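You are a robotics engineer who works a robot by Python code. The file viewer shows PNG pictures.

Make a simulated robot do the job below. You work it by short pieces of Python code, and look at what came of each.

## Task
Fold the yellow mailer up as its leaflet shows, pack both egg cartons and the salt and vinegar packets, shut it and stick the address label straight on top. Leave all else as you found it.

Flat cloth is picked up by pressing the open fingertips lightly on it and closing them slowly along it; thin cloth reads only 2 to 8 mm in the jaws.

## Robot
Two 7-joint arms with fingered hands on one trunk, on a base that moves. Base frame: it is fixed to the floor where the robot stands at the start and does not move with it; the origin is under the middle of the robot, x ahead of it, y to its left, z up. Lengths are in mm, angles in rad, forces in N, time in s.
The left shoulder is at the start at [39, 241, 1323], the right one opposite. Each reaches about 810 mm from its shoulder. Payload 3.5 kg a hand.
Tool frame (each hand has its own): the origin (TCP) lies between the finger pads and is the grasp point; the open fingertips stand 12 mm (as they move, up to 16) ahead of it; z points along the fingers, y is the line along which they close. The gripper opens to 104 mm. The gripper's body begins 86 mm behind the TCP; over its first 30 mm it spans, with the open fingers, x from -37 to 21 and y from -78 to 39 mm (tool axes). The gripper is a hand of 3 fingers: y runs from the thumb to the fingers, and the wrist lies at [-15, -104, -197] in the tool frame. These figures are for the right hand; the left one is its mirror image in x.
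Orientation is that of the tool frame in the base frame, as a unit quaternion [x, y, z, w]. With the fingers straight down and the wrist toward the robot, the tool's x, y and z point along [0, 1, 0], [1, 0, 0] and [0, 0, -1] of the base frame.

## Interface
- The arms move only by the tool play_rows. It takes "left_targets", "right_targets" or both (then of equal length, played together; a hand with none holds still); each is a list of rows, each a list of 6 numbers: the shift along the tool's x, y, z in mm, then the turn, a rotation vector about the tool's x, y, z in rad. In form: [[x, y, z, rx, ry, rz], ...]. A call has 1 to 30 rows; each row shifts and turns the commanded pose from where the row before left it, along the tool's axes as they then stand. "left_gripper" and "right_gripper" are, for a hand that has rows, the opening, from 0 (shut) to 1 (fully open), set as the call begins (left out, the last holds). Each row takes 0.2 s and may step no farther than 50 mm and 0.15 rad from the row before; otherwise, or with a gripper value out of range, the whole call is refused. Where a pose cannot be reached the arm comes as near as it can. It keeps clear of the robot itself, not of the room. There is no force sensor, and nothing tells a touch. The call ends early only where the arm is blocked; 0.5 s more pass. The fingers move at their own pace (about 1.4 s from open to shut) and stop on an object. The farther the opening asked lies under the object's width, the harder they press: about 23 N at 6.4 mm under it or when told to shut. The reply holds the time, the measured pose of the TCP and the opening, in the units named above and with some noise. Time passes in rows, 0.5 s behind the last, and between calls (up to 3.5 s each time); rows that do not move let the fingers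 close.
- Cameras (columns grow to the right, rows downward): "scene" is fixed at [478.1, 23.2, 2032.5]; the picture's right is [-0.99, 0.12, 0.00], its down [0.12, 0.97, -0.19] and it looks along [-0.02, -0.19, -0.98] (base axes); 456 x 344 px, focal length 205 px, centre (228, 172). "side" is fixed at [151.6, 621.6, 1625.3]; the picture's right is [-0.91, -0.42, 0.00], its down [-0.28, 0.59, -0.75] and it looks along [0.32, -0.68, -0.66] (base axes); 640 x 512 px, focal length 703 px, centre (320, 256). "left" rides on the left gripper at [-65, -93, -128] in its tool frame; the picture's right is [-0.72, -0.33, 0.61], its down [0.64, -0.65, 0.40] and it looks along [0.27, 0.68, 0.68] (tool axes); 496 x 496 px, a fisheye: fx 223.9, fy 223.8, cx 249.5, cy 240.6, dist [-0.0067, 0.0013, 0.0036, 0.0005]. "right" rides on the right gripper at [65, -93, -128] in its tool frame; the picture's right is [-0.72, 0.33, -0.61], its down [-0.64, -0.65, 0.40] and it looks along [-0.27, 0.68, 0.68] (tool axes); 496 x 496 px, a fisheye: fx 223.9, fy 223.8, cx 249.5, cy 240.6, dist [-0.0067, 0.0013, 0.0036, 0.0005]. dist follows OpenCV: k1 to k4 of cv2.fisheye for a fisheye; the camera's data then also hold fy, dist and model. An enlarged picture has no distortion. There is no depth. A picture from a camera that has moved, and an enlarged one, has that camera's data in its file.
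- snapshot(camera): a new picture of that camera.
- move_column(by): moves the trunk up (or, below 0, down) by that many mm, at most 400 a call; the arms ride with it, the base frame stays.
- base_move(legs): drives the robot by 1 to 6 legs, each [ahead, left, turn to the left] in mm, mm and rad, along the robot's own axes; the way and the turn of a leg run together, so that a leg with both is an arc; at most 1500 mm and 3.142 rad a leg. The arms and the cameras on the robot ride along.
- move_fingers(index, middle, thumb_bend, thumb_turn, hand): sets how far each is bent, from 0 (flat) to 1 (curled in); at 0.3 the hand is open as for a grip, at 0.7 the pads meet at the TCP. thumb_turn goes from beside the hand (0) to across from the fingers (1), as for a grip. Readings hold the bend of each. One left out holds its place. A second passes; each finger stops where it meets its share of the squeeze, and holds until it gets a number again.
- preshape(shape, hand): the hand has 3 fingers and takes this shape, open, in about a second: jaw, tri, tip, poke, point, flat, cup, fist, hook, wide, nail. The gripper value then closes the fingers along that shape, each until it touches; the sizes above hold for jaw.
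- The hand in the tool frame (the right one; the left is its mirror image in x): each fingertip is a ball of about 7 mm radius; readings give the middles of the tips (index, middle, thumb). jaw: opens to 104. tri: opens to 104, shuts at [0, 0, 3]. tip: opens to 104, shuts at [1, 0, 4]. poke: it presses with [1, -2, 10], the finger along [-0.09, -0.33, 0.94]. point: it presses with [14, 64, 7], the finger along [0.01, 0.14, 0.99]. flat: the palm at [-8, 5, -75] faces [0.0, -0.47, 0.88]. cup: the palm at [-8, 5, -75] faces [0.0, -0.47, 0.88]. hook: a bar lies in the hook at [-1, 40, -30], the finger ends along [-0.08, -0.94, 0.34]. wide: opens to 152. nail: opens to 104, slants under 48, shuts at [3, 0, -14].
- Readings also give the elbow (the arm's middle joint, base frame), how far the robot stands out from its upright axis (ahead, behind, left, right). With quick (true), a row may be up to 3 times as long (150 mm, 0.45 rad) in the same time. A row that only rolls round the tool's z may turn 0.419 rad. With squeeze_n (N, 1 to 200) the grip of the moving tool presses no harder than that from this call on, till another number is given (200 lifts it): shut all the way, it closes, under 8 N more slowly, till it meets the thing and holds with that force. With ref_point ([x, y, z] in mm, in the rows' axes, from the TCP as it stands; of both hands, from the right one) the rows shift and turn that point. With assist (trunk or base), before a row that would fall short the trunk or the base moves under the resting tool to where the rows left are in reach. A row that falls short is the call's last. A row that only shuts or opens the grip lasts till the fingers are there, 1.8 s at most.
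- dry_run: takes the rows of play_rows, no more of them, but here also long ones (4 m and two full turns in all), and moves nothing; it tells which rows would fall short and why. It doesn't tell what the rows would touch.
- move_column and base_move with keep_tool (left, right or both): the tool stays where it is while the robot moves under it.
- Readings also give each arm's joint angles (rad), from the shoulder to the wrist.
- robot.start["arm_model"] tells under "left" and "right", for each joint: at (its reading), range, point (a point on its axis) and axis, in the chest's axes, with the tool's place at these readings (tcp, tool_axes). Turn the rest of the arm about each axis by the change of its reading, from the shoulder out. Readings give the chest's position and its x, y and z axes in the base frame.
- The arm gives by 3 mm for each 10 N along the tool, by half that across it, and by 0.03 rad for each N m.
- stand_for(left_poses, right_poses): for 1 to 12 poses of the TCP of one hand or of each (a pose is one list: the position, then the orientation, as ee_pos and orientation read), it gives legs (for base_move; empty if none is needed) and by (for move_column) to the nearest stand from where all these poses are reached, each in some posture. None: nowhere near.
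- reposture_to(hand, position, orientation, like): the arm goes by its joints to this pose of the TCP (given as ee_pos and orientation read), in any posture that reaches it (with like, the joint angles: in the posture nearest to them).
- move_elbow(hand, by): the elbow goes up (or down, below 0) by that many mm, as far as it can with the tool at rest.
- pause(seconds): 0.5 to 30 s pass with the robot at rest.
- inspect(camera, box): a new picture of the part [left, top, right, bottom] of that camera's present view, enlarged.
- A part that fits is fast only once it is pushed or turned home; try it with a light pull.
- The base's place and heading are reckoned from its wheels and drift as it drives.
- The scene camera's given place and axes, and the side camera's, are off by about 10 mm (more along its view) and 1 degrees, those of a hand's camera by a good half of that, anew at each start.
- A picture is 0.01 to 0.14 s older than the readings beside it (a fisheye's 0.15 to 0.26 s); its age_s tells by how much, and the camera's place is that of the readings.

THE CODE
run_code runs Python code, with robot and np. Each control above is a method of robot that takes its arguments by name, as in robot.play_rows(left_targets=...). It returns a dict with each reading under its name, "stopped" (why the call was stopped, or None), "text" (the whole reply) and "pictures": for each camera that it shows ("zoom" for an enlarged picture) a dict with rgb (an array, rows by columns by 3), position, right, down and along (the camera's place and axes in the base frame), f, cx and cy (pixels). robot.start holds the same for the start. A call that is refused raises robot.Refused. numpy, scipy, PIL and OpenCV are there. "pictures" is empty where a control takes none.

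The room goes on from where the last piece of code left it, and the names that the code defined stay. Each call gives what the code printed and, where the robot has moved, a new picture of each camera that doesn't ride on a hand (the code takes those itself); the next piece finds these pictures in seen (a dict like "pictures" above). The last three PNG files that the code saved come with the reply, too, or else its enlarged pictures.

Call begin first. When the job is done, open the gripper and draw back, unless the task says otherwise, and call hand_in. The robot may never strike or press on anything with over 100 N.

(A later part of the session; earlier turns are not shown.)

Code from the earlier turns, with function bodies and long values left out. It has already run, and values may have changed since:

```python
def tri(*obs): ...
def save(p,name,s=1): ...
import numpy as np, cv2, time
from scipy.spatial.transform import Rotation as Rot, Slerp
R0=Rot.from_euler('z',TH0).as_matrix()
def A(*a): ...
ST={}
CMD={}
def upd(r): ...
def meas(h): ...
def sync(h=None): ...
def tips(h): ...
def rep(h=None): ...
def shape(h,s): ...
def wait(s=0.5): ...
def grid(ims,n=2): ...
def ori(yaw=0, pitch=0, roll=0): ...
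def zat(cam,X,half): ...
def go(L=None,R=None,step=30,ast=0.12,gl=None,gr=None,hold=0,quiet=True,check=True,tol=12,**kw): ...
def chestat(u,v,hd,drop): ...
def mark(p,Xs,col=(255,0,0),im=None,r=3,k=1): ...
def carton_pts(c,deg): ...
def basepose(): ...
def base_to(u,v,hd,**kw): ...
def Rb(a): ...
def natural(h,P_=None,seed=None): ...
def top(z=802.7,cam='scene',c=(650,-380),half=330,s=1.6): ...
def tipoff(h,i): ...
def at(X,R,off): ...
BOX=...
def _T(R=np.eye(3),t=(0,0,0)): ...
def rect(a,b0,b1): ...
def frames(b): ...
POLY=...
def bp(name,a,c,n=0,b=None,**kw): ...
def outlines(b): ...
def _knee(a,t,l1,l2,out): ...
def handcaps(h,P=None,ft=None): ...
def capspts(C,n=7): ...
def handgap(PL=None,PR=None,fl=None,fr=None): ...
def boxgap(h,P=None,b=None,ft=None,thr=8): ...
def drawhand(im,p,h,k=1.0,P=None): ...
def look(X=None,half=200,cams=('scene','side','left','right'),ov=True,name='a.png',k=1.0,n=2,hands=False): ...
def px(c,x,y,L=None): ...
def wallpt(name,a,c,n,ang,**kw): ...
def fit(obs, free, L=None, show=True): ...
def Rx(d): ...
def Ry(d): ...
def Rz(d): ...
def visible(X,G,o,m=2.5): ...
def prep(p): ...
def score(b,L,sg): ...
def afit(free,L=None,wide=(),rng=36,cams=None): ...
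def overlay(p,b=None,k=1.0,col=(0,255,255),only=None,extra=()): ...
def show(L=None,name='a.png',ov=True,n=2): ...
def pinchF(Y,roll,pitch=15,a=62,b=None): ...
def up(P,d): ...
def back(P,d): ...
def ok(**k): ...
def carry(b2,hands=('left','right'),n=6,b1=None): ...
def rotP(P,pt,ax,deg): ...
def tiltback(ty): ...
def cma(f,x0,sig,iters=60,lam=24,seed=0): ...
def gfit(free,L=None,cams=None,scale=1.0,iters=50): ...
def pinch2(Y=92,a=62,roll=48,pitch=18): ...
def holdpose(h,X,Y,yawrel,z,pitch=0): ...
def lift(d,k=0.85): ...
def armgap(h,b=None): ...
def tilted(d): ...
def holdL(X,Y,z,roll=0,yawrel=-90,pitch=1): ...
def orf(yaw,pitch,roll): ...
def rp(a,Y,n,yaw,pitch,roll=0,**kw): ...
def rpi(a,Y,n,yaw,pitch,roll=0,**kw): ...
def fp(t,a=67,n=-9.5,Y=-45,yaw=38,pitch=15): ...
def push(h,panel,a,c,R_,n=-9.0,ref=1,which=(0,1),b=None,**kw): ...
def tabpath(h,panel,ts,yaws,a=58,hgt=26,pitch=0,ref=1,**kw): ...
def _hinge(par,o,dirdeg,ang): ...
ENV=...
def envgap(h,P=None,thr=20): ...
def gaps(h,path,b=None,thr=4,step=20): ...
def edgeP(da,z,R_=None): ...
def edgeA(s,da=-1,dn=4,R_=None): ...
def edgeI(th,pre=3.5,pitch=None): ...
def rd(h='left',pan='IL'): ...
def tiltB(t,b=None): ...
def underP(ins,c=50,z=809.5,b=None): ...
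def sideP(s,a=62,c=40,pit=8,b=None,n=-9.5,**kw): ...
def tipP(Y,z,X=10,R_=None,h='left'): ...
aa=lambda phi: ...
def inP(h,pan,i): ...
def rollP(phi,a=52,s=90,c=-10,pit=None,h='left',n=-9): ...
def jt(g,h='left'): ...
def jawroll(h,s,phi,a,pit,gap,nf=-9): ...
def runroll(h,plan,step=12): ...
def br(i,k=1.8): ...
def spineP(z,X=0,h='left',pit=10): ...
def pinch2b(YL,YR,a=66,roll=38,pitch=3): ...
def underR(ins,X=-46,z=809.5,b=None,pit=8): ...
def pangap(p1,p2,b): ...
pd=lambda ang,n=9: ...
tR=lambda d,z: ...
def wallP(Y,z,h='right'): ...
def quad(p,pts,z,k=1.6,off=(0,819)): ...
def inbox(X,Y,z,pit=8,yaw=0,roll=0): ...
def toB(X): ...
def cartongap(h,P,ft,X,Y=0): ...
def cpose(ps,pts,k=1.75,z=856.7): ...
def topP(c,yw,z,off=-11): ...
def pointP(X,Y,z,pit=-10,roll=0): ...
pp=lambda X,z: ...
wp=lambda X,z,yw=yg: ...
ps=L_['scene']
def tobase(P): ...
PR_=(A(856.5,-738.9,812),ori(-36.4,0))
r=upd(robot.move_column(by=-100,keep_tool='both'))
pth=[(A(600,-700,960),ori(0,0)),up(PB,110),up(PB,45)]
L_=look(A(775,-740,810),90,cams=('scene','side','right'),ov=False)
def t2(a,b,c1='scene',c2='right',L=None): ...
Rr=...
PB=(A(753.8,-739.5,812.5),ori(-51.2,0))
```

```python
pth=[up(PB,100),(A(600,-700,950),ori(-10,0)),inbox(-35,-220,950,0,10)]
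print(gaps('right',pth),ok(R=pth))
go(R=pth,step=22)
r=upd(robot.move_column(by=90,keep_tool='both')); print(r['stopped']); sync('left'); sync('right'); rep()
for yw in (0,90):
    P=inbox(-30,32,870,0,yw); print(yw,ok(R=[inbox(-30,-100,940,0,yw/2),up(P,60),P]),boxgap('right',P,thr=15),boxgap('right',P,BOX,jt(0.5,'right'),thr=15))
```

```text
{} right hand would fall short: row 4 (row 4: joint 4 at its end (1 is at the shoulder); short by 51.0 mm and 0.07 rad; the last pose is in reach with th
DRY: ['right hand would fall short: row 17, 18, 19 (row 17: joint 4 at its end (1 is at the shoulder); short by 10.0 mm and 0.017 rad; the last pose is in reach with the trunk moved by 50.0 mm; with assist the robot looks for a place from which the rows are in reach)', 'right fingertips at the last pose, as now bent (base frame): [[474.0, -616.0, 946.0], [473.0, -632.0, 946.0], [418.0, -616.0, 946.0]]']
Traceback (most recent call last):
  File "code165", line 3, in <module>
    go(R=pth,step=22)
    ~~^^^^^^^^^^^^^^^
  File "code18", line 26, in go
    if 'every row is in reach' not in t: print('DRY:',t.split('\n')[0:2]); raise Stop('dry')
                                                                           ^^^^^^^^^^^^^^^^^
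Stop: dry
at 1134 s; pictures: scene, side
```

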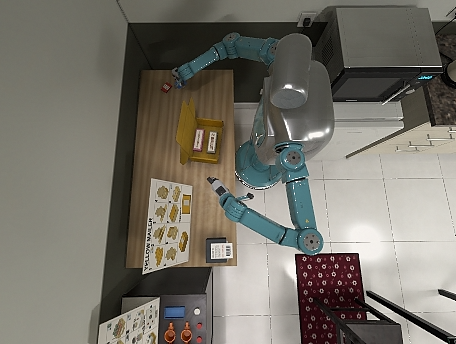

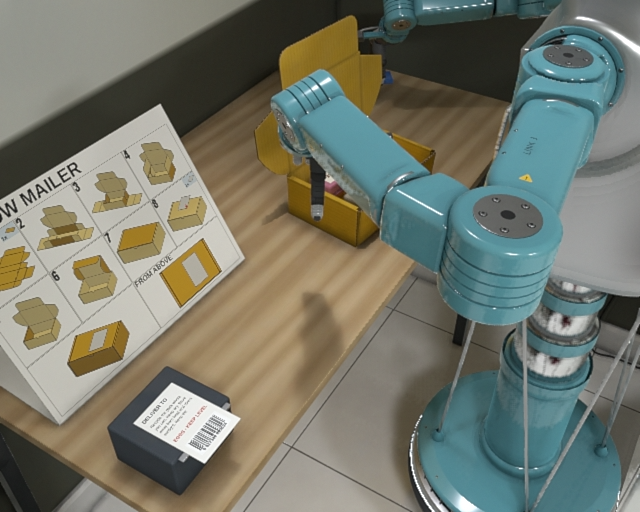

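```python
go(R=pth[:2],step=22)
r=upd(robot.move_column(by=100,keep_tool='both')); print(r['stopped']); sync('left'); sync('right'); rep()
for yw in (0,90):
    P=inbox(-30,32,870,0,yw); print(yw,ok(R=[inbox(-35,-220,945,0,10+yw/2),up(P,65),P]),boxgap('right',P,thr=15),boxgap('right',P,BOX,jt(0.5,'right'),thr=15))
```

```text
None
left tcp [ 499.1  -37.5 1056.9] err [0. 0. 0.] [0. 0. 0.] w 98.2 bend [0.31, 0.3, 0.28, 0.97] q [ 1.5   1.67 -1.8   2.2   1.76 -0.61 -0.58] elb [ 190.  182. 1331.]
right tcp [ 599.8 -701.6  949.6] err [0. 0. 0.] [0. 0. 0.] w 37.9 bend [0.56, 0.57, 0.55, 0.99] q [ 0.76  1.2  -1.24  2.01  0.44 -1.    1.3 ] elb [ 298. -874. 1240.]
0 ok [('F', 'thumb', 6)] [('F', 'thumb', 4)]
90 ok [] []
at 1139 s; pictures: scene, side
```

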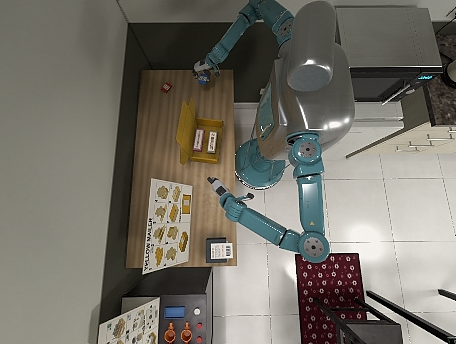

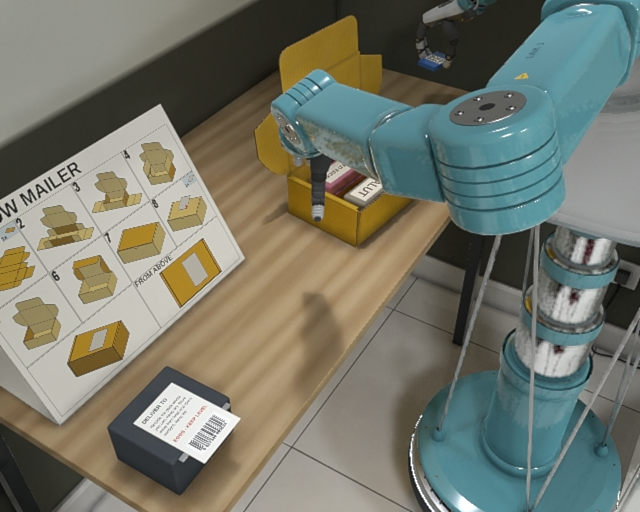

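```python
pk=lambda Y,z:inbox(-29,Y,z,0,1)
go(R=[inbox(-35,-220,945,0,10),pk(33,940),pk(33,882)],step=22,hold=1); rep('right')
L_=look(bp('floor',-30,20,60),100,cams=('scene','side','left','right'),ov=False)
```

```text
right tcp [ 558.4 -313.7  880.2] err [ 0.7 -0.  -1.8] [-0.2 -0.1  0.1] w 38.3 bend [0.56, 0.57, 0.55, 1.0] q [ 0.7   0.04 -1.43  1.51  0.01 -1.55  1.52] elb [ 389. -588. 1102.]
at 1144 s; pictures: scene, side, a.png
```

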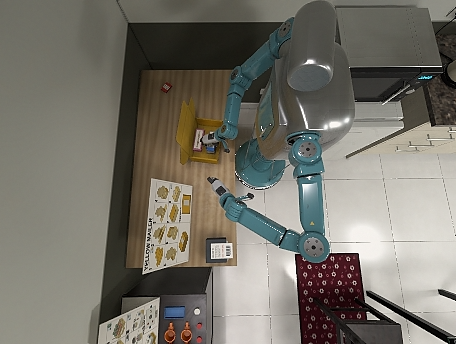

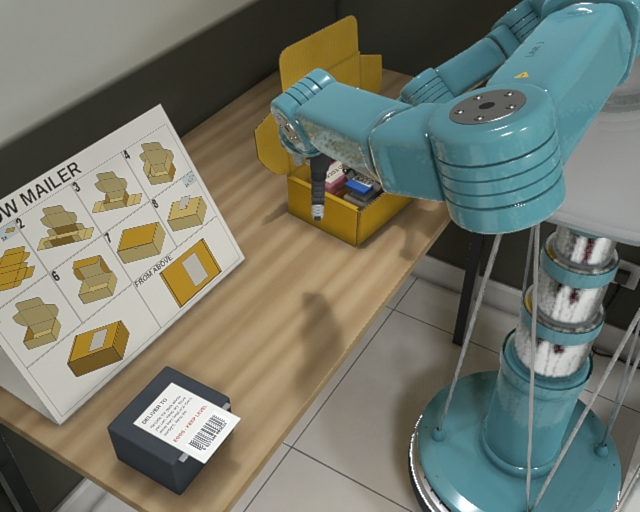

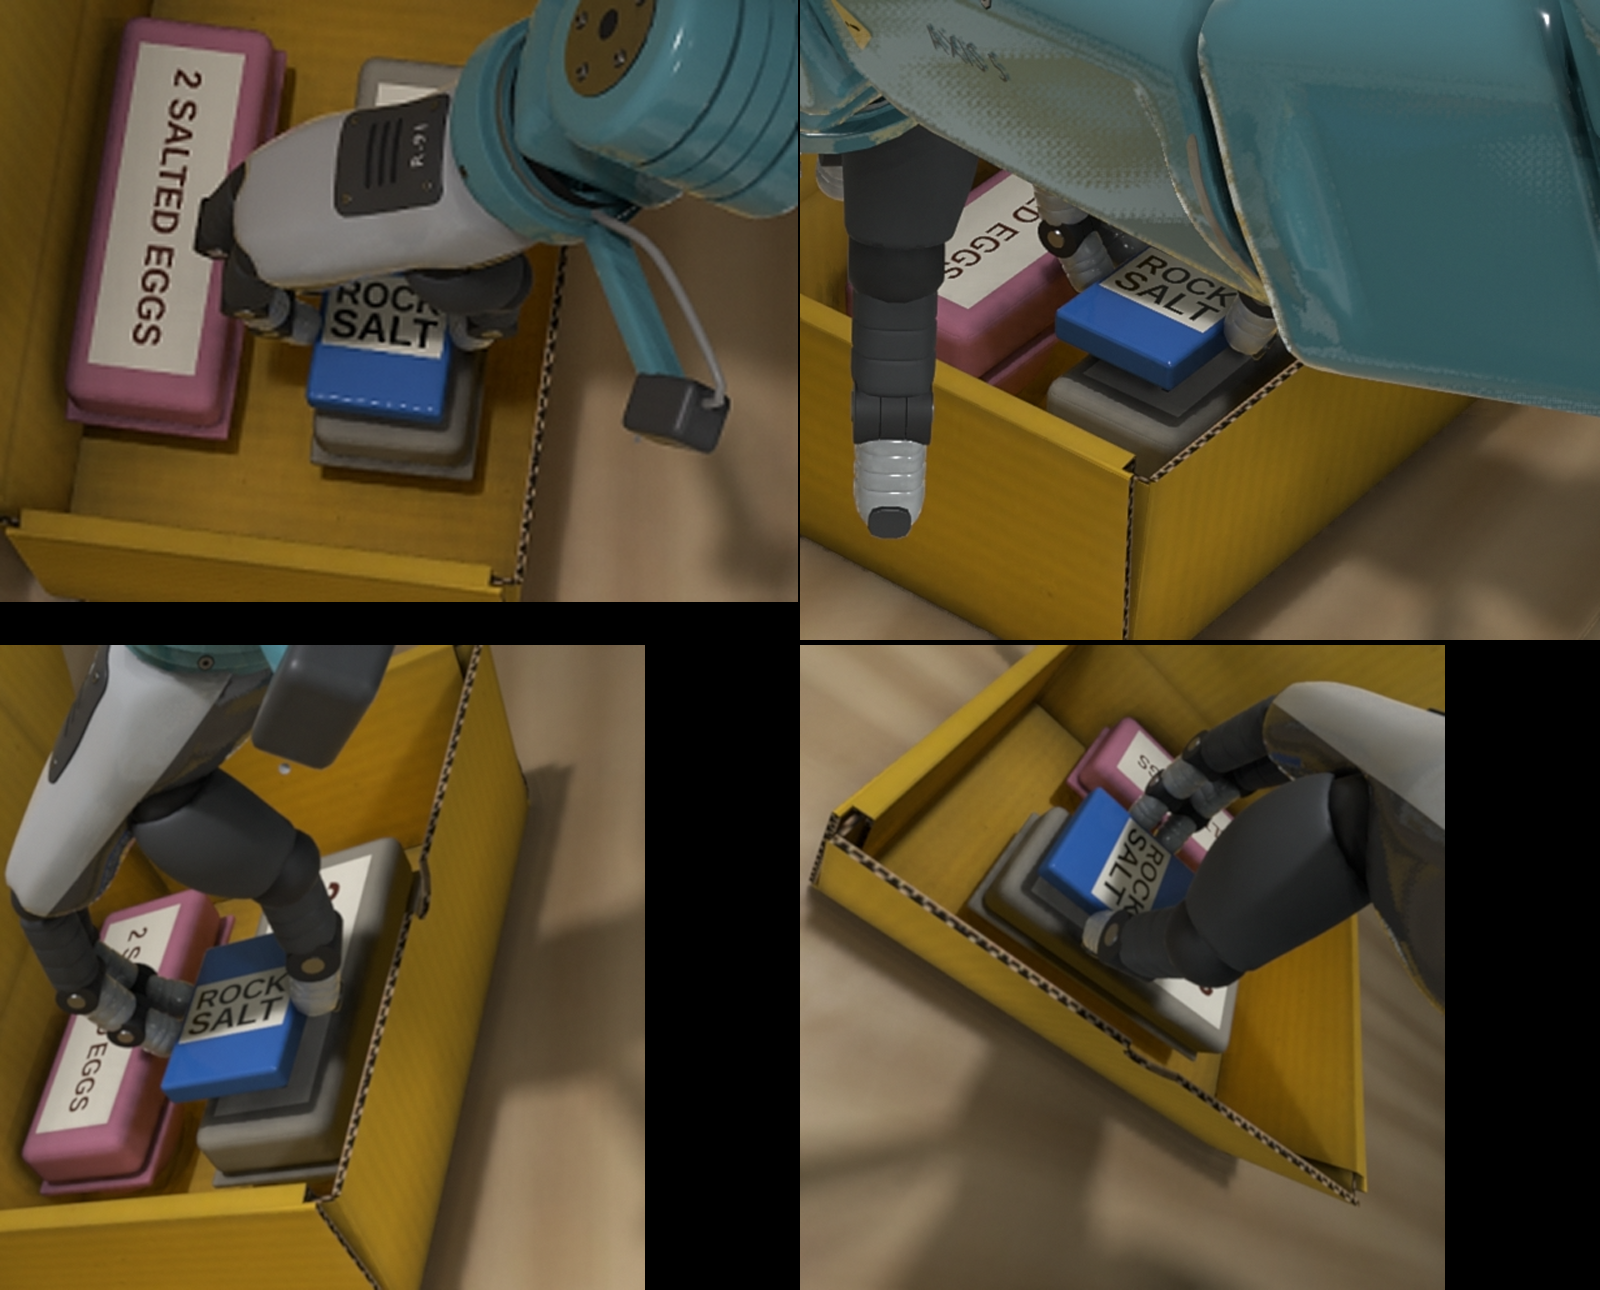

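```python
pk=lambda Y,z:inbox(-30.5,Y,z,0,1)
def setdown(Y):
    for z in (875,872.5,871.5,870.5,869.5):
        go(R=pk(Y,z),step=4,hold=1); m=meas('right')[0][2]; print(z,round(m,1))
        if m<=870.4 or (m-z>0.8 and z<872): break
    go(R=CMD['right'],gr=0.5,hold=4); rep('right')
    go(R=pk(Y,890),step=5); go(R=[pk(Y,945),inbox(-35,-220,945,0,10)],step=22)
setdown(33)
L_=look(None,130,cams=('scene','left'),ov=False)
```

```text
875 874.6
872.5 871.2
871.5 870.8
870.5 869.0
right tcp [ 556.4 -313.8  869.1] err [ 0.2 -0.4 -1.4] [-0.2  0.   0.1] w 51.9 bend [0.5, 0.5, 0.5, 1.0] q [ 0.69  0.04 -1.44  1.48 -0.01 -1.52  1.54] elb [ 385. -585. 1094.]
at 1153 s; pictures: scene, side, a.png
```

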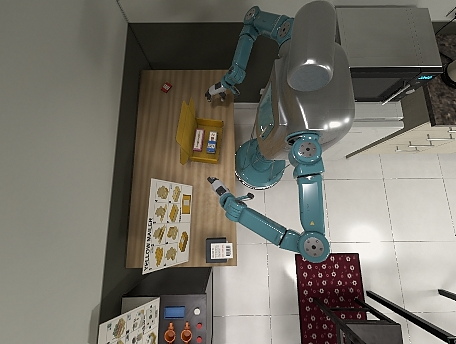

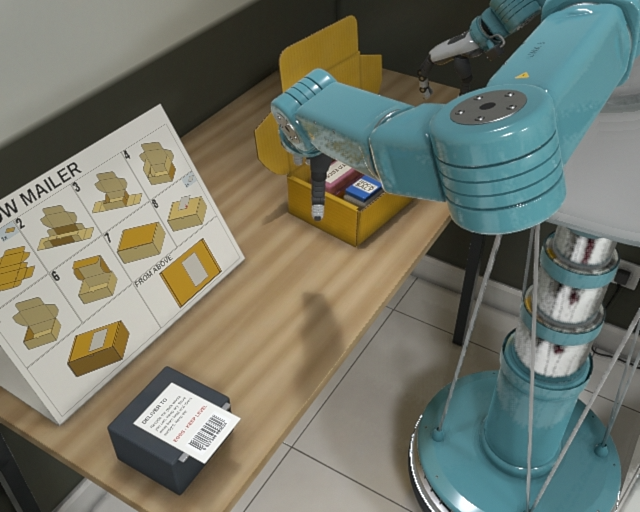

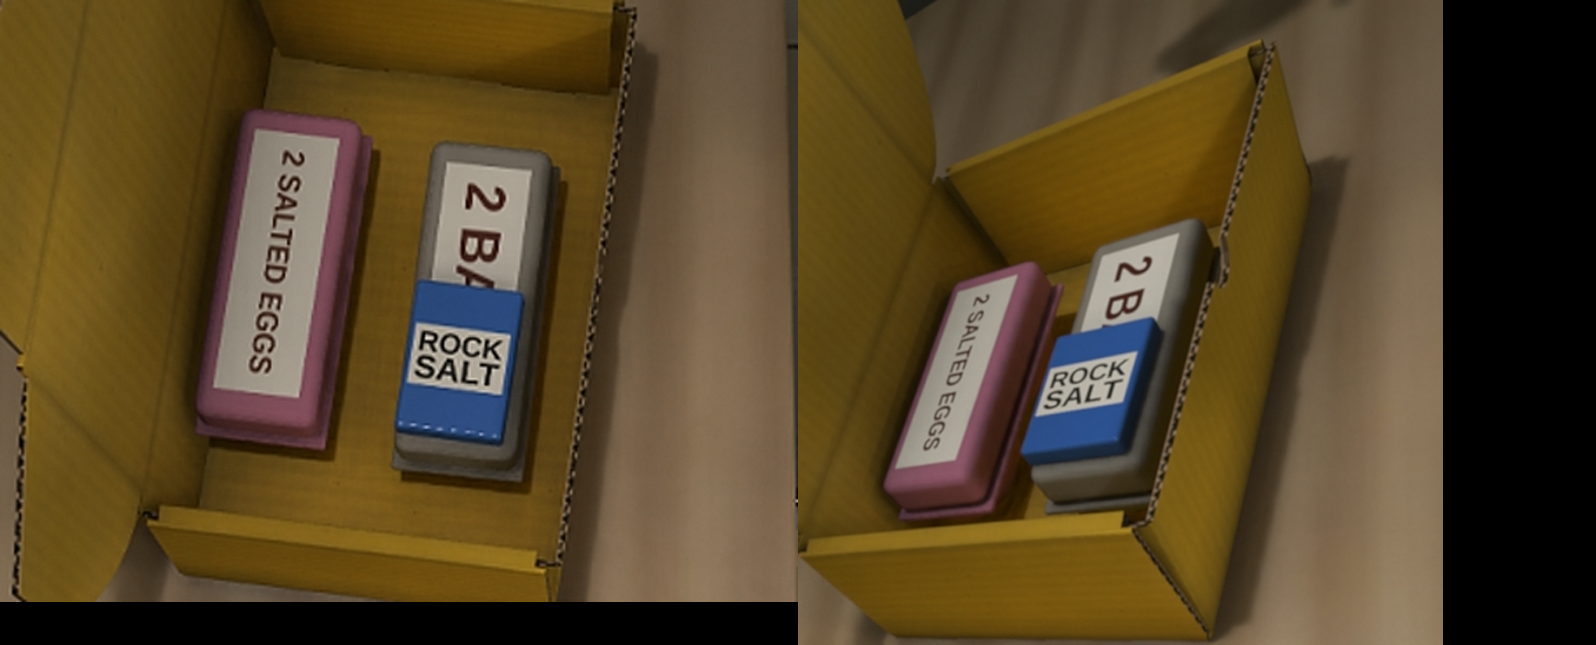

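```python
go(R=(A(640,-720,940),ori(-20,0)),step=25,gr=0.68,squeeze_n=200)
r=upd(robot.move_column(by=-120,keep_tool='both')); print(r['stopped']); sync('left'); sync('right')
PRd=(A(856.5,-738.5,812.5),ori(-36.4,0))
t=ok(R=[up(PRd,80),PRd]); print(t[:200])
if t!='ok':
    r=upd(robot.base_move(legs=[[50,0,0]])); print(r['stopped'],basepose()); sync('left'); sync('right')
    t=ok(R=[up(PRd,80),PRd]); print(t[:300])
rep()
```

```text
None
ok
left tcp [ 500.   -38.  1057.5] err [0. 0. 0.] [0. 0. 0.] w 98.2 bend [0.31, 0.3, 0.28, 0.97] q [ 1.74  1.8  -1.49  2.32  1.94 -0.99 -0.44] elb [ 178.  177. 1218.]
right tcp [ 640.9 -719.8  943.7] err [0. 0. 0.] [0. 0. 0.] w 70.2 bend [0.43, 0.42, 0.44, 0.99] q [ 1.    1.25 -1.04  2.13  0.71 -1.34  1.26] elb [ 331. -880. 1149.]
at 1158 s; pictures: scene, side
```

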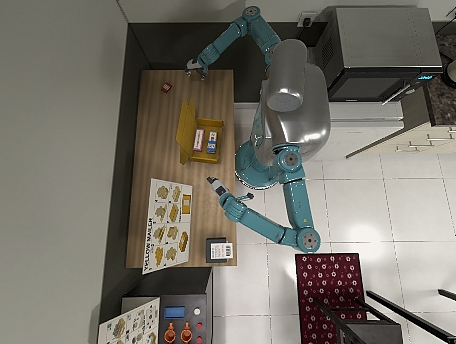

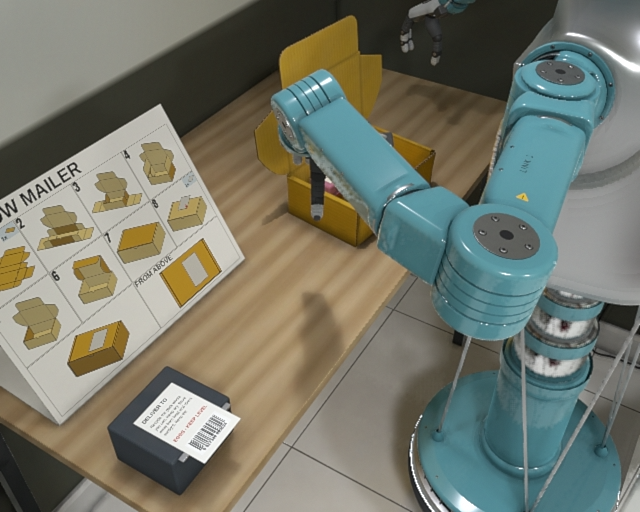

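```python
go(R=[up(PRd,90),up(PRd,25)],step=22,hold=1); rep('right'); print(armgap('right'))
p=zat('right',A(856.5,-738.5,811),60); Rr=Rz(53.6)
im=mark(p,[A(856.5,-738.9,811)+Rr@A(a,b,0) for a in(-31,31) for b in(-22,22)],k=1.3)
go(R=PRd,step=4,hold=1); rep('right')
go(R=PRd,gr=0.0,squeeze_n=8,hold=7); rep('right')
go(R=up(PRd,10),step=4); go(R=up(PRd,45),step=10); rep('right')
save(grid([im,cv2.resize(zat('right',A(856.5,-738.5,855),60)['rgb'],None,fx=1.3,fy=1.3)],2),'a.png')
```

```text
right tcp [ 854.1 -736.7  833.9] err [-2.4  1.8 -3.6] [0.2 0.1 0.3] w 70.3 bend [0.43, 0.42, 0.44, 0.99] q [ 1.22  0.41 -1.07  0.6   0.56 -0.96  0.98] elb [ 490. -698. 1097.]
(107, 'DR')
right tcp [ 856.7 -734.9  813. ] err [0.2 3.6 0.5] [ 0.1 -0.1  0.3] w 69.8 bend [0.43, 0.43, 0.44, 0.99] q [ 1.23  0.31 -1.06  0.38  0.56 -0.83  0.93] elb [ 500. -671. 1095.]
right tcp [ 857.  -734.6  813. ] err [0.5 3.9 0.5] [ 0.2 -0.1  0.4] w 40.1 bend [0.55, 0.55, 0.54, 1.0] q [ 1.23  0.31 -1.06  0.38  0.56 -0.83  0.93] elb [ 500. -671. 1095.]
right tcp [ 856.4 -737.3  855.6] err [-0.1  1.2 -1.9] [0.2 0.1 0.3] w 39.5 bend [0.56, 0.56, 0.54, 1.0] q [ 1.23  0.44 -1.04  0.68  0.55 -1.03  0.98] elb [ 489. -710. 1101.]
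at 1168 s; pictures: scene, side, a.png
```

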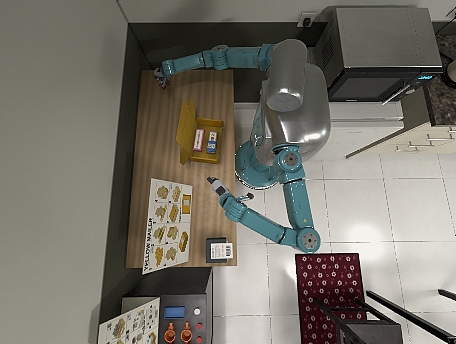

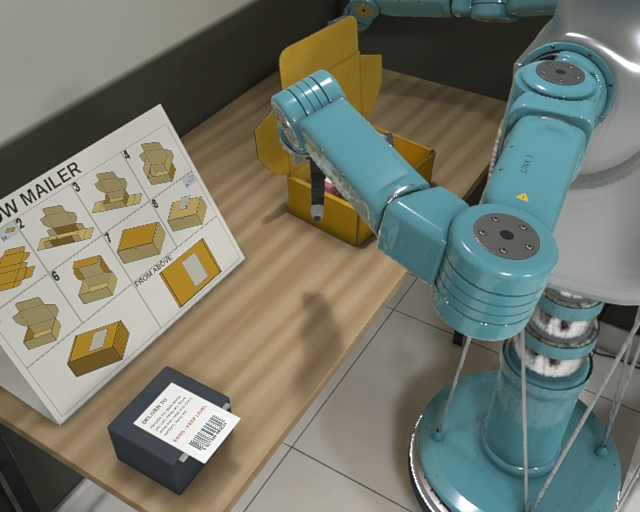

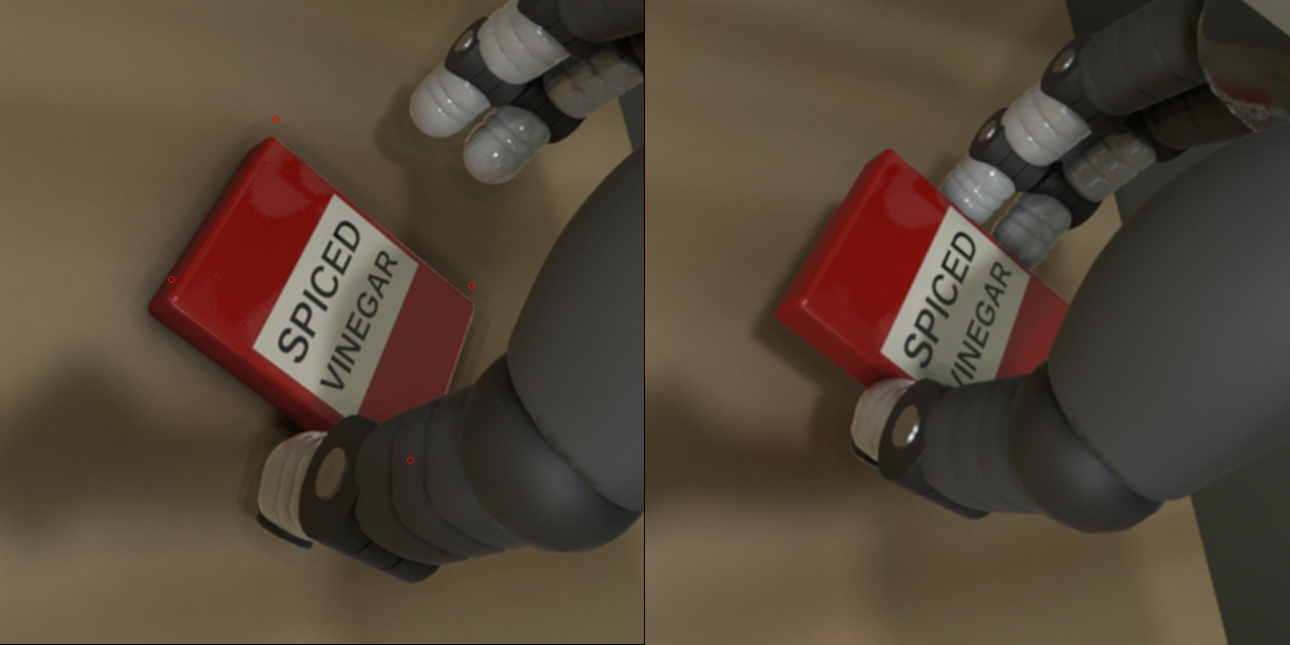

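```python
go(R=[up(PRd,100),(A(620,-710,950),ori(-10,0))],step=22)
r=upd(robot.move_column(by=120,keep_tool='both')); print(r['stopped']); sync('left'); sync('right')
go(R=[inbox(-35,-220,945,0,10),pk(-31,940),pk(-31,884)],step=22,hold=1); rep('right')
L_=look(bp('floor',-30,-10,60),100,cams=('scene','left'),ov=False)
```

```text
None
right tcp [ 546.9 -377.6  883.3] err [-0.5 -0.8 -0.7] [-0.  -0.2  0.2] w 38.6 bend [0.56, 0.56, 0.55, 1.0] q [ 0.65  0.26 -1.4   1.75 -0.01 -1.57  1.5 ] elb [ 375. -652. 1091.]
at 1178 s; pictures: scene, side, a.png
```

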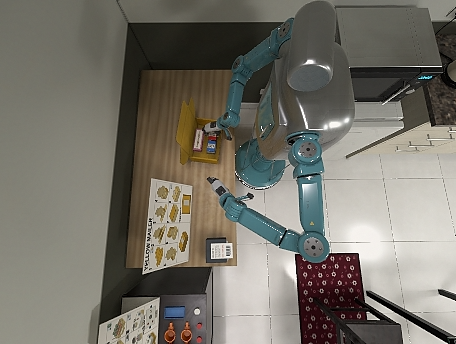

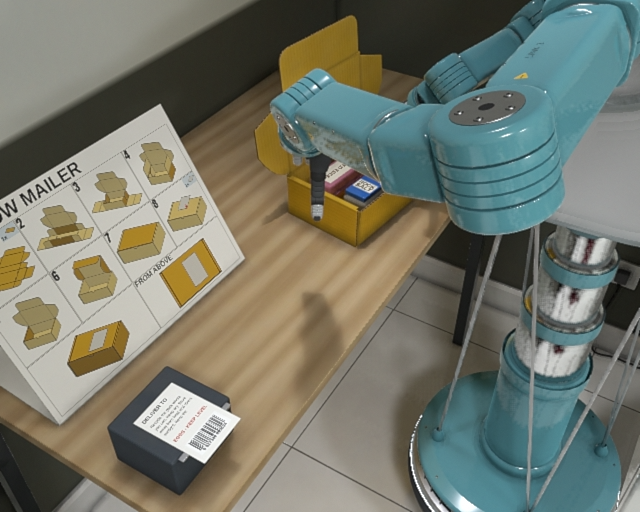

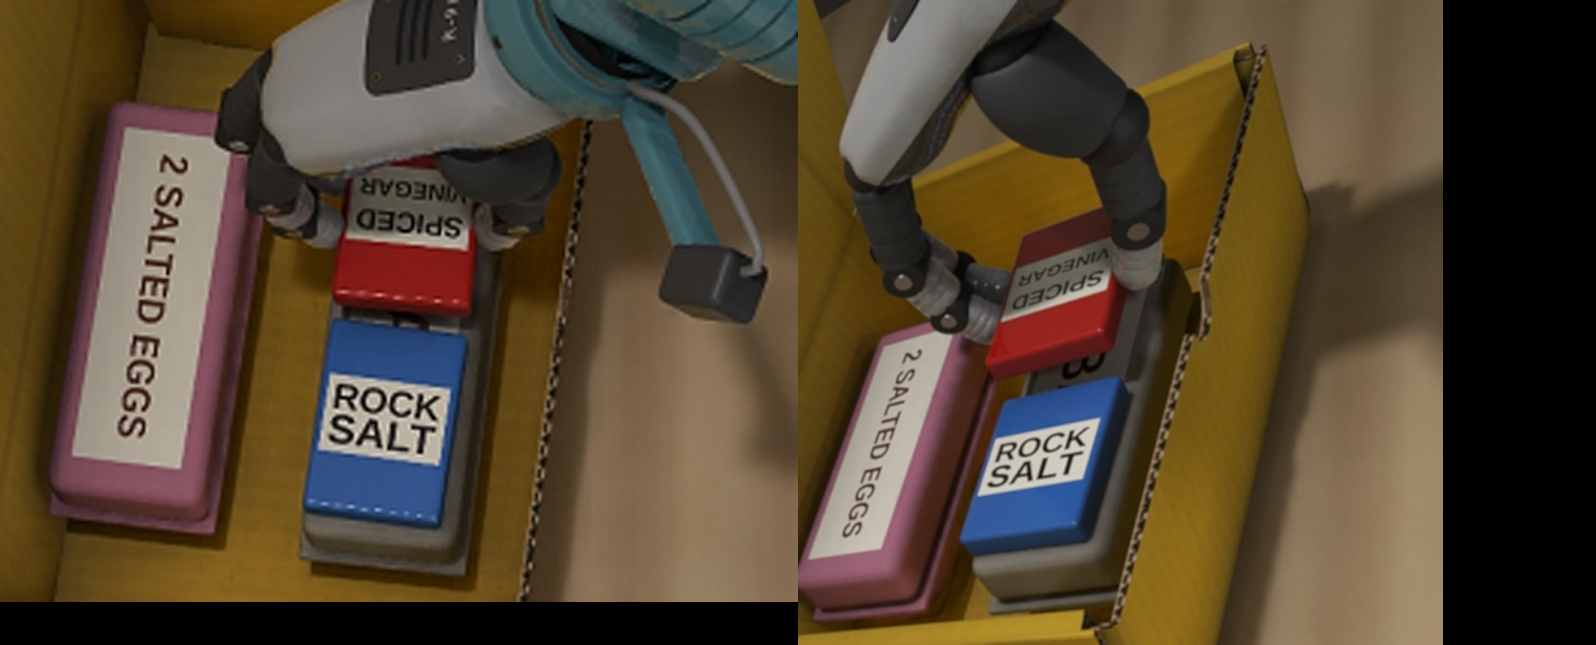

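```python
setdown(-31)
L_=look(None,190); gfit('u v yaw F B LID DL DR T'); show()
```

```text
875 874.6
872.5 871.5
871.5 871.0
870.5 869.4
right tcp [ 548.7 -377.4  869.5] err [ 1.3 -0.6 -1. ] [-0.  -0.3  0.2] w 51.1 bend [0.5, 0.5, 0.51, 1.0] q [ 0.64  0.25 -1.4   1.7  -0.03 -1.52  1.51] elb [ 372. -653. 1090.]
{'u': 582.5, 'v': -352.5, 'yaw': -7.1, 'F': 87.0, 'B': 84.3, 'LID': 0.5, 'DL': 1.0, 'DR': 0.9, 'T': 0.7} 437
at 1186 s; pictures: scene, side, a.png
```

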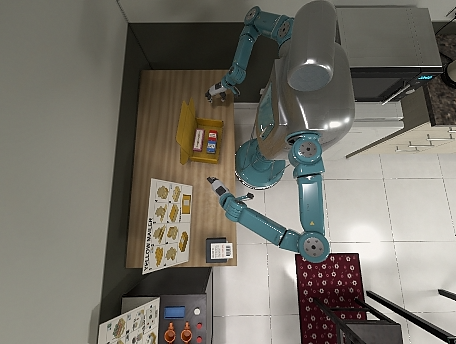

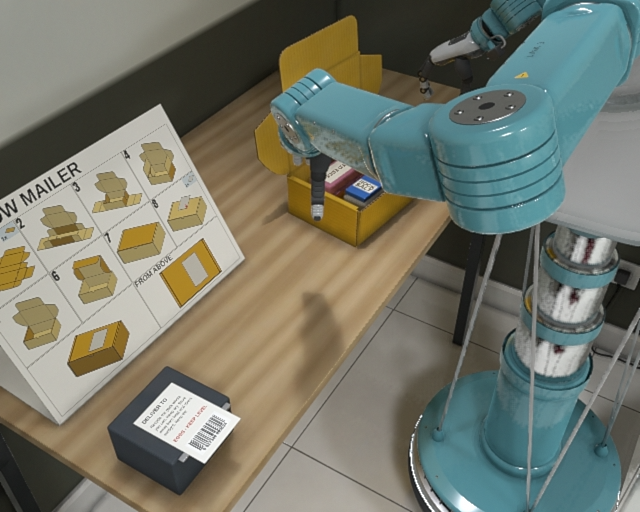

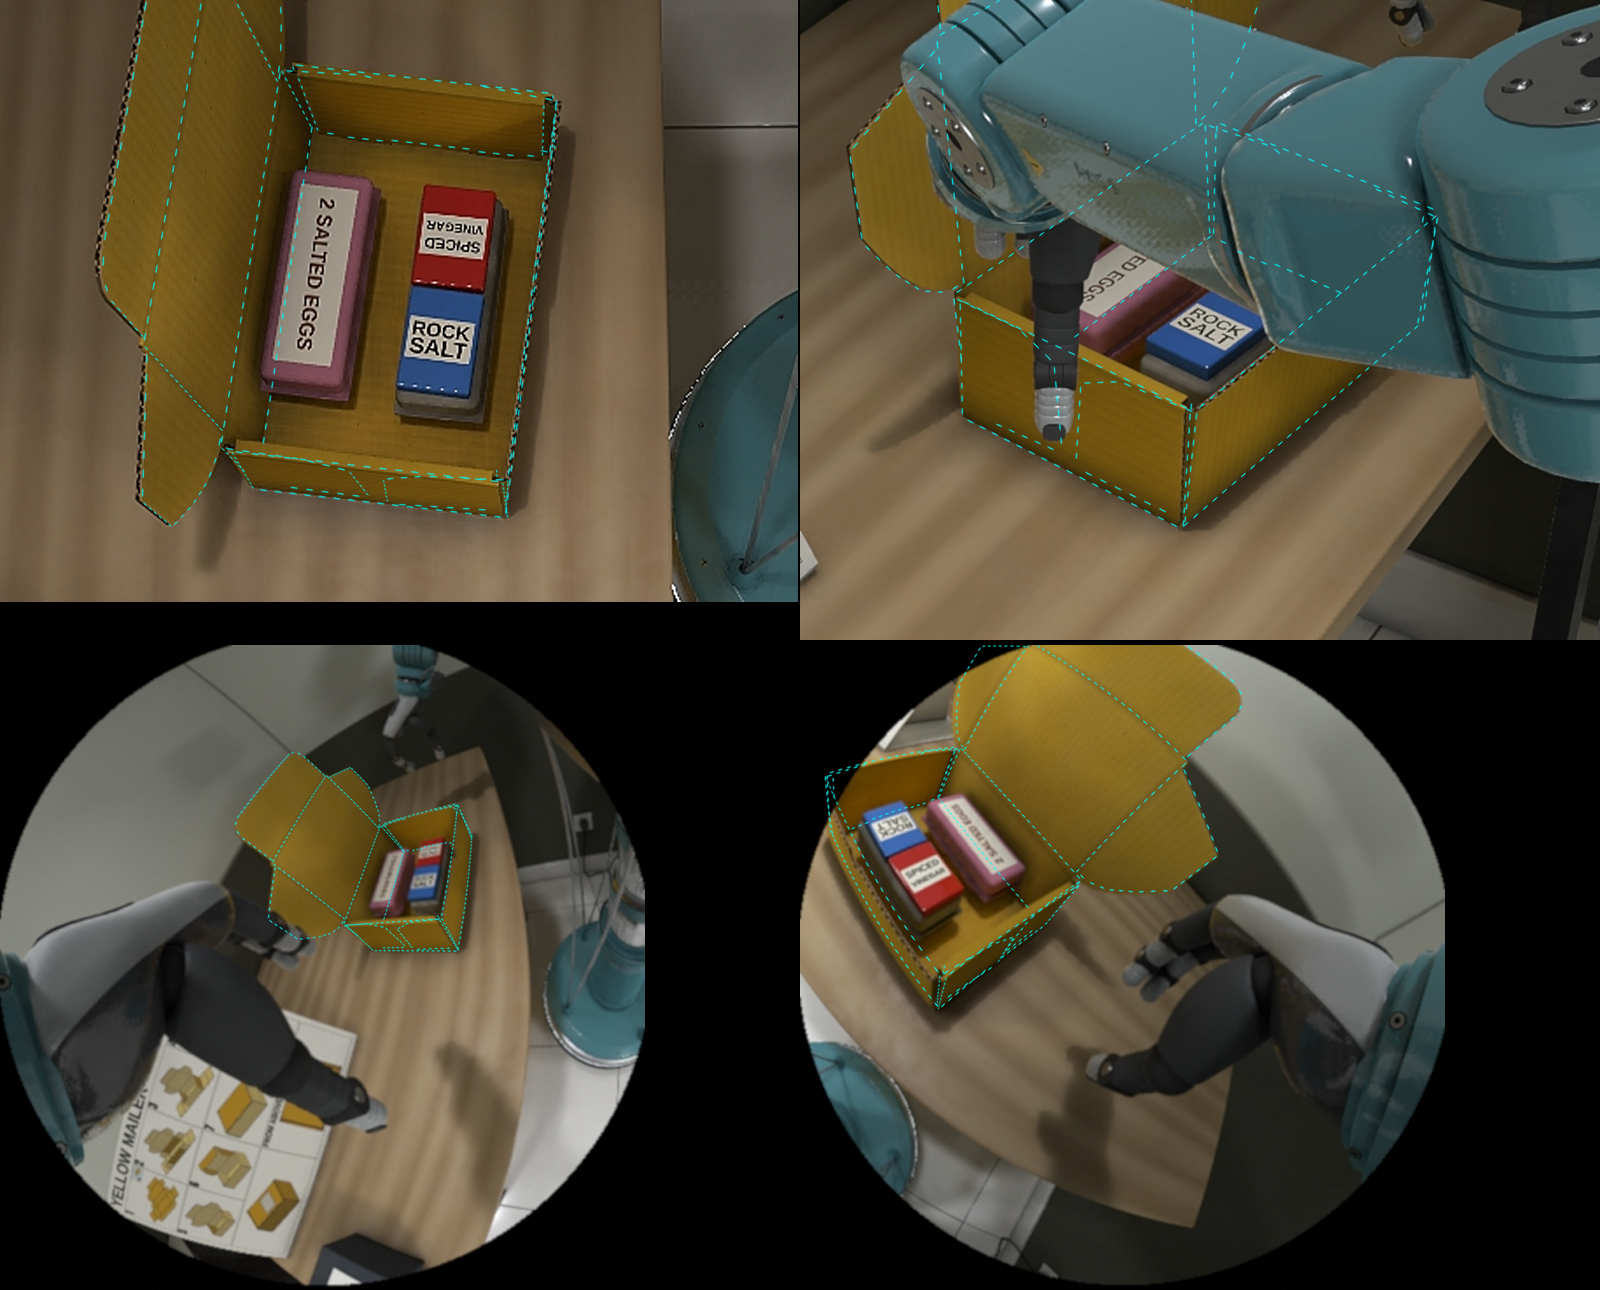

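```python
go(L=(A(520,-60,1010),ori(-50,10)),R=inbox(-10,-290,1010,5,60),step=25,squeeze_n=200)
shape('left','flat'); shape('right','flat'); wait(1.0); print(ST['left_fingertips'],ST['right_fingertips'])
print(POLY['T'],POLY['LID'],bp('LID',105,92,0),bp('LID',105,92,10),bp('T',55,-85,0))
cs=np.sign(toB(bp('LID',100,50,0))[1]); print('c sign',cs, np.sign(toB(bp('T',50,50,0))[1]))
RL=ori(BOX['yaw']-48,14); RR=ori(BOX['yaw']+90,16)
backL=lambda n=9.5:push('left','LID',105,92*cs,RL,n=n)
tuckR=lambda t,n=-9,a=55:push('right','T',a,-82*cs,RR,n=n,ref=0,T=t)
print(ok(L=[backL(50),backL()]),[boxgap('left',backL(),dict(BOX,T=t)) for t in (0,70,100)],envgap('left',backL()))
for t in (0,25,50,75,100):
    P=tuckR(t); print(t,P[0].round(0),ok(R=P),boxgap('right',P,dict(BOX,T=t)),handgap(backL(),P))
```

```text
[[-11.2, 93.4, -20.6], [10.9, 105.6, -20.8], [-40.5, 55.6, -47.3]] [[11.8, 95.5, -25.2], [-11.3, 105.6, -19.9], [41.4, 55.8, -47.3]]
[(0, -108), (58, -108), (72, -102), (78, -88), (78, 88), (72, 102), (58, 108), (0, 108)] [(0, -111.5), (154, -111.5), (154, 111.5), (0, 111.5)] [ 689.89 -273.17  988.96] [ 680.01 -271.93  989.86] [ 676.7  -449.89 1092.59]
c sign 1.0 1.0
ok [[('LID', 'middle2', 0)], [('LID', 'middle2', 0)], [('LID', 'middle2', 0), ('T', 'index1', 4)]] []
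0 [ 688. -534. 1041.] ok [('T', 'index2', 0)] (182, 'middle2', 'middle2')
25 [ 664. -531. 1042.] ok [('T', 'index2', 0)] (177, 'middle2', 'middle2')
50 [ 642. -528. 1033.] ok [('T', 'index2', 0)] (169, 'index2', 'middle2')
75 [ 626. -526. 1015.] ok [('T', 'index2', 0)] (159, 'index2', 'middle2')
100 [ 619. -525.  996.] ok [('T', 'middle2', 0)] (151, 'index2', 'middle2')
at 1191 s; pictures: scene, side
```

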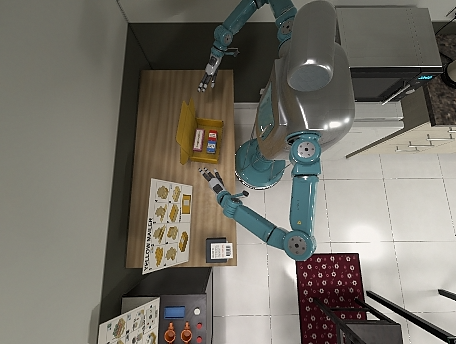

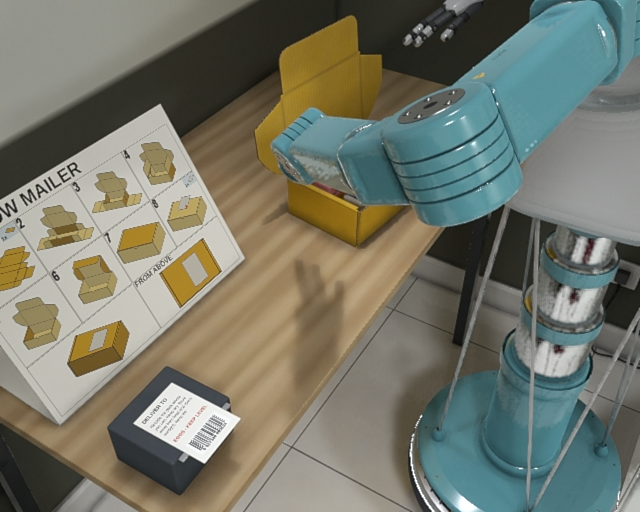

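```python
backL=lambda n=9.5:push('left','LID',100,92,RL,n=n)
Rb_=Rz(BOX['yaw']); P0=tuckR(0,-28)
sh=lambda P,dx,dy,dz:(P[0]+Rb_@A(dx,dy,dz),P[1])
pr=[sh(P0,-110,-90,10),sh(P0,0,-80,5),P0]; pl=[backL(70),backL(30),backL(12)]
print(gaps('right',pr),gaps('left',pl),ok(L=pl,R=pr))
go(L=pl,R=pr,step=22); rep(); print(armgap('left'),armgap('right'))
look(bp('LID',140,0,0),170); gfit('u v yaw B LID T'); show()
```

```text
{} {('LID', 'middle2'): 3} ok
left tcp [ 612.3 -196.3  939.4] err [-0.6  1.6  0.1] [0.1 0.1 0.4] w 0.0 bend [0.01, 0.0, 0.71, 0.0] q [ 1.36  0.92 -2.02  1.75  1.21 -0.08  0.05] elb [ 390.  101. 1273.]
right tcp [ 705.1 -537.8 1039.5] err [-1.6 -1.7  0.1] [ 0.1 -0.1  0.2] w 95.8 bend [0.01, 0.0, 0.7, 0.0] q [ 1.19  0.68 -1.26  1.09  2.17 -1.09 -1.35] elb [ 437. -770. 1241.]
(177, 'DL') (200, 'T')
{'u': 584.0, 'v': -352.3, 'yaw': -7.4, 'B': 86.1, 'LID': -2.2, 'T': 1.4} 432
at 1195 s; pictures: scene, side, a.png
```

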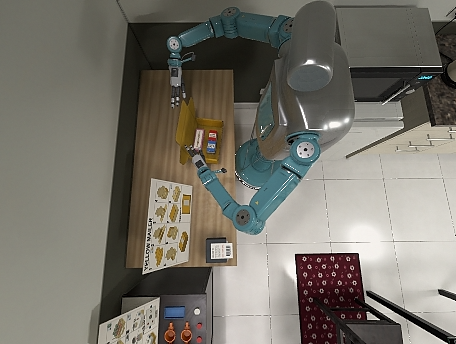

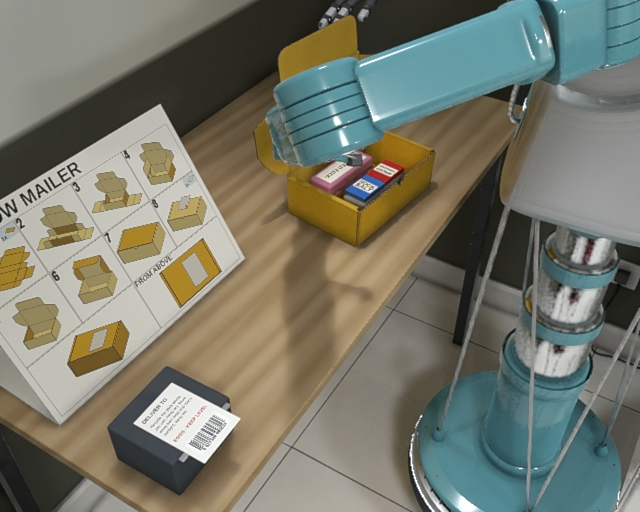

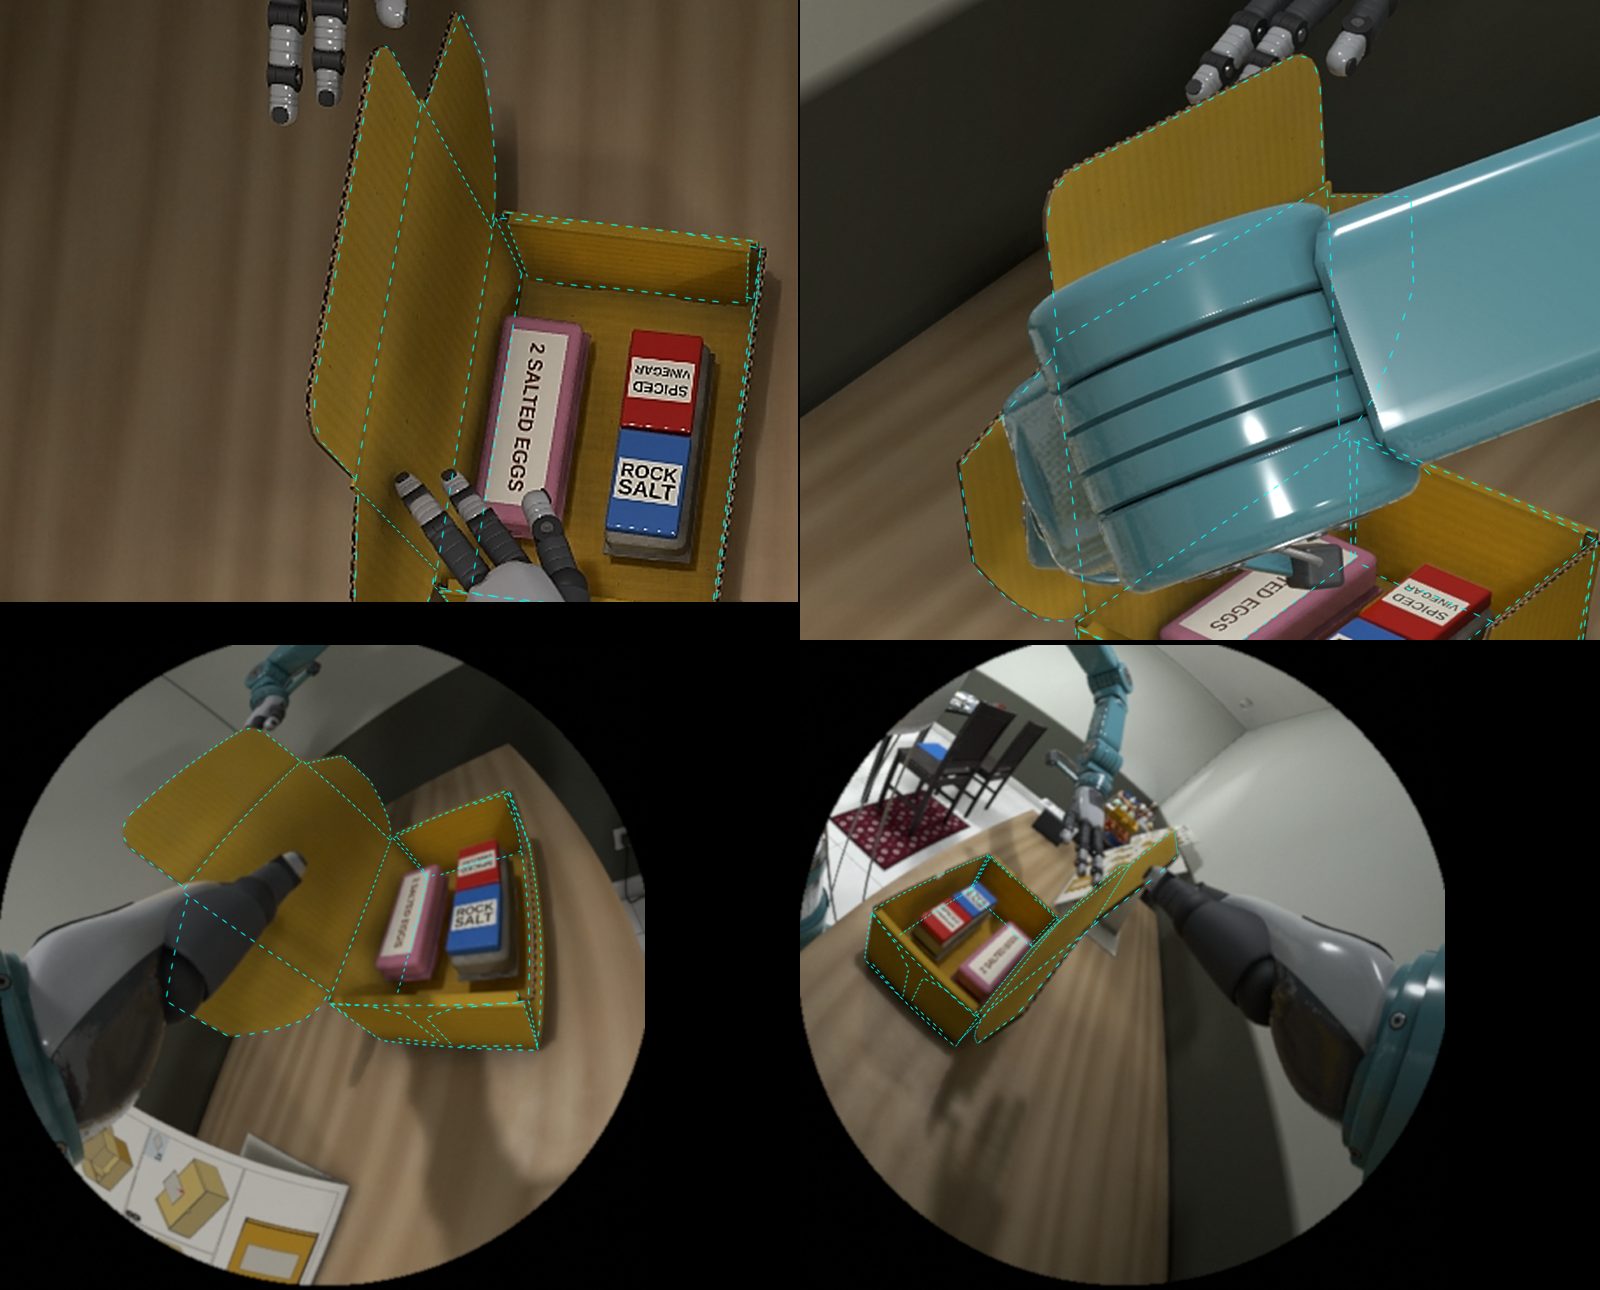

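```python
BOX.update(B=85,LID=-0.7)
go(L=backL(9),step=3)
go(R=[tuckR(t,a=54) for t in (0,8,16,24,32,40,48,56)],step=8)
BOX['T']=50
look(bp('LID',140,0,0),170); gfit('B LID T',scale=5); gfit('u v yaw B LID T'); show(); print([inP('right','T',i) for i in range(3)],inP('left','LID',1))
```

```text
{'B': 90.7, 'LID': 8.8, 'T': -23.3} 8
{'u': 591.0, 'v': -345.7, 'yaw': -16.4, 'B': 84.2, 'LID': 10.4, 'T': 4.4} 439
[array([ 42.6, -77.1,  -4.7]), array([ 35.8, -65.1, -24. ]), array([  54.6, -127.8,   15.4])] [101.8  96.4  14.6]
at 1198 s; pictures: scene, side, a.png
```

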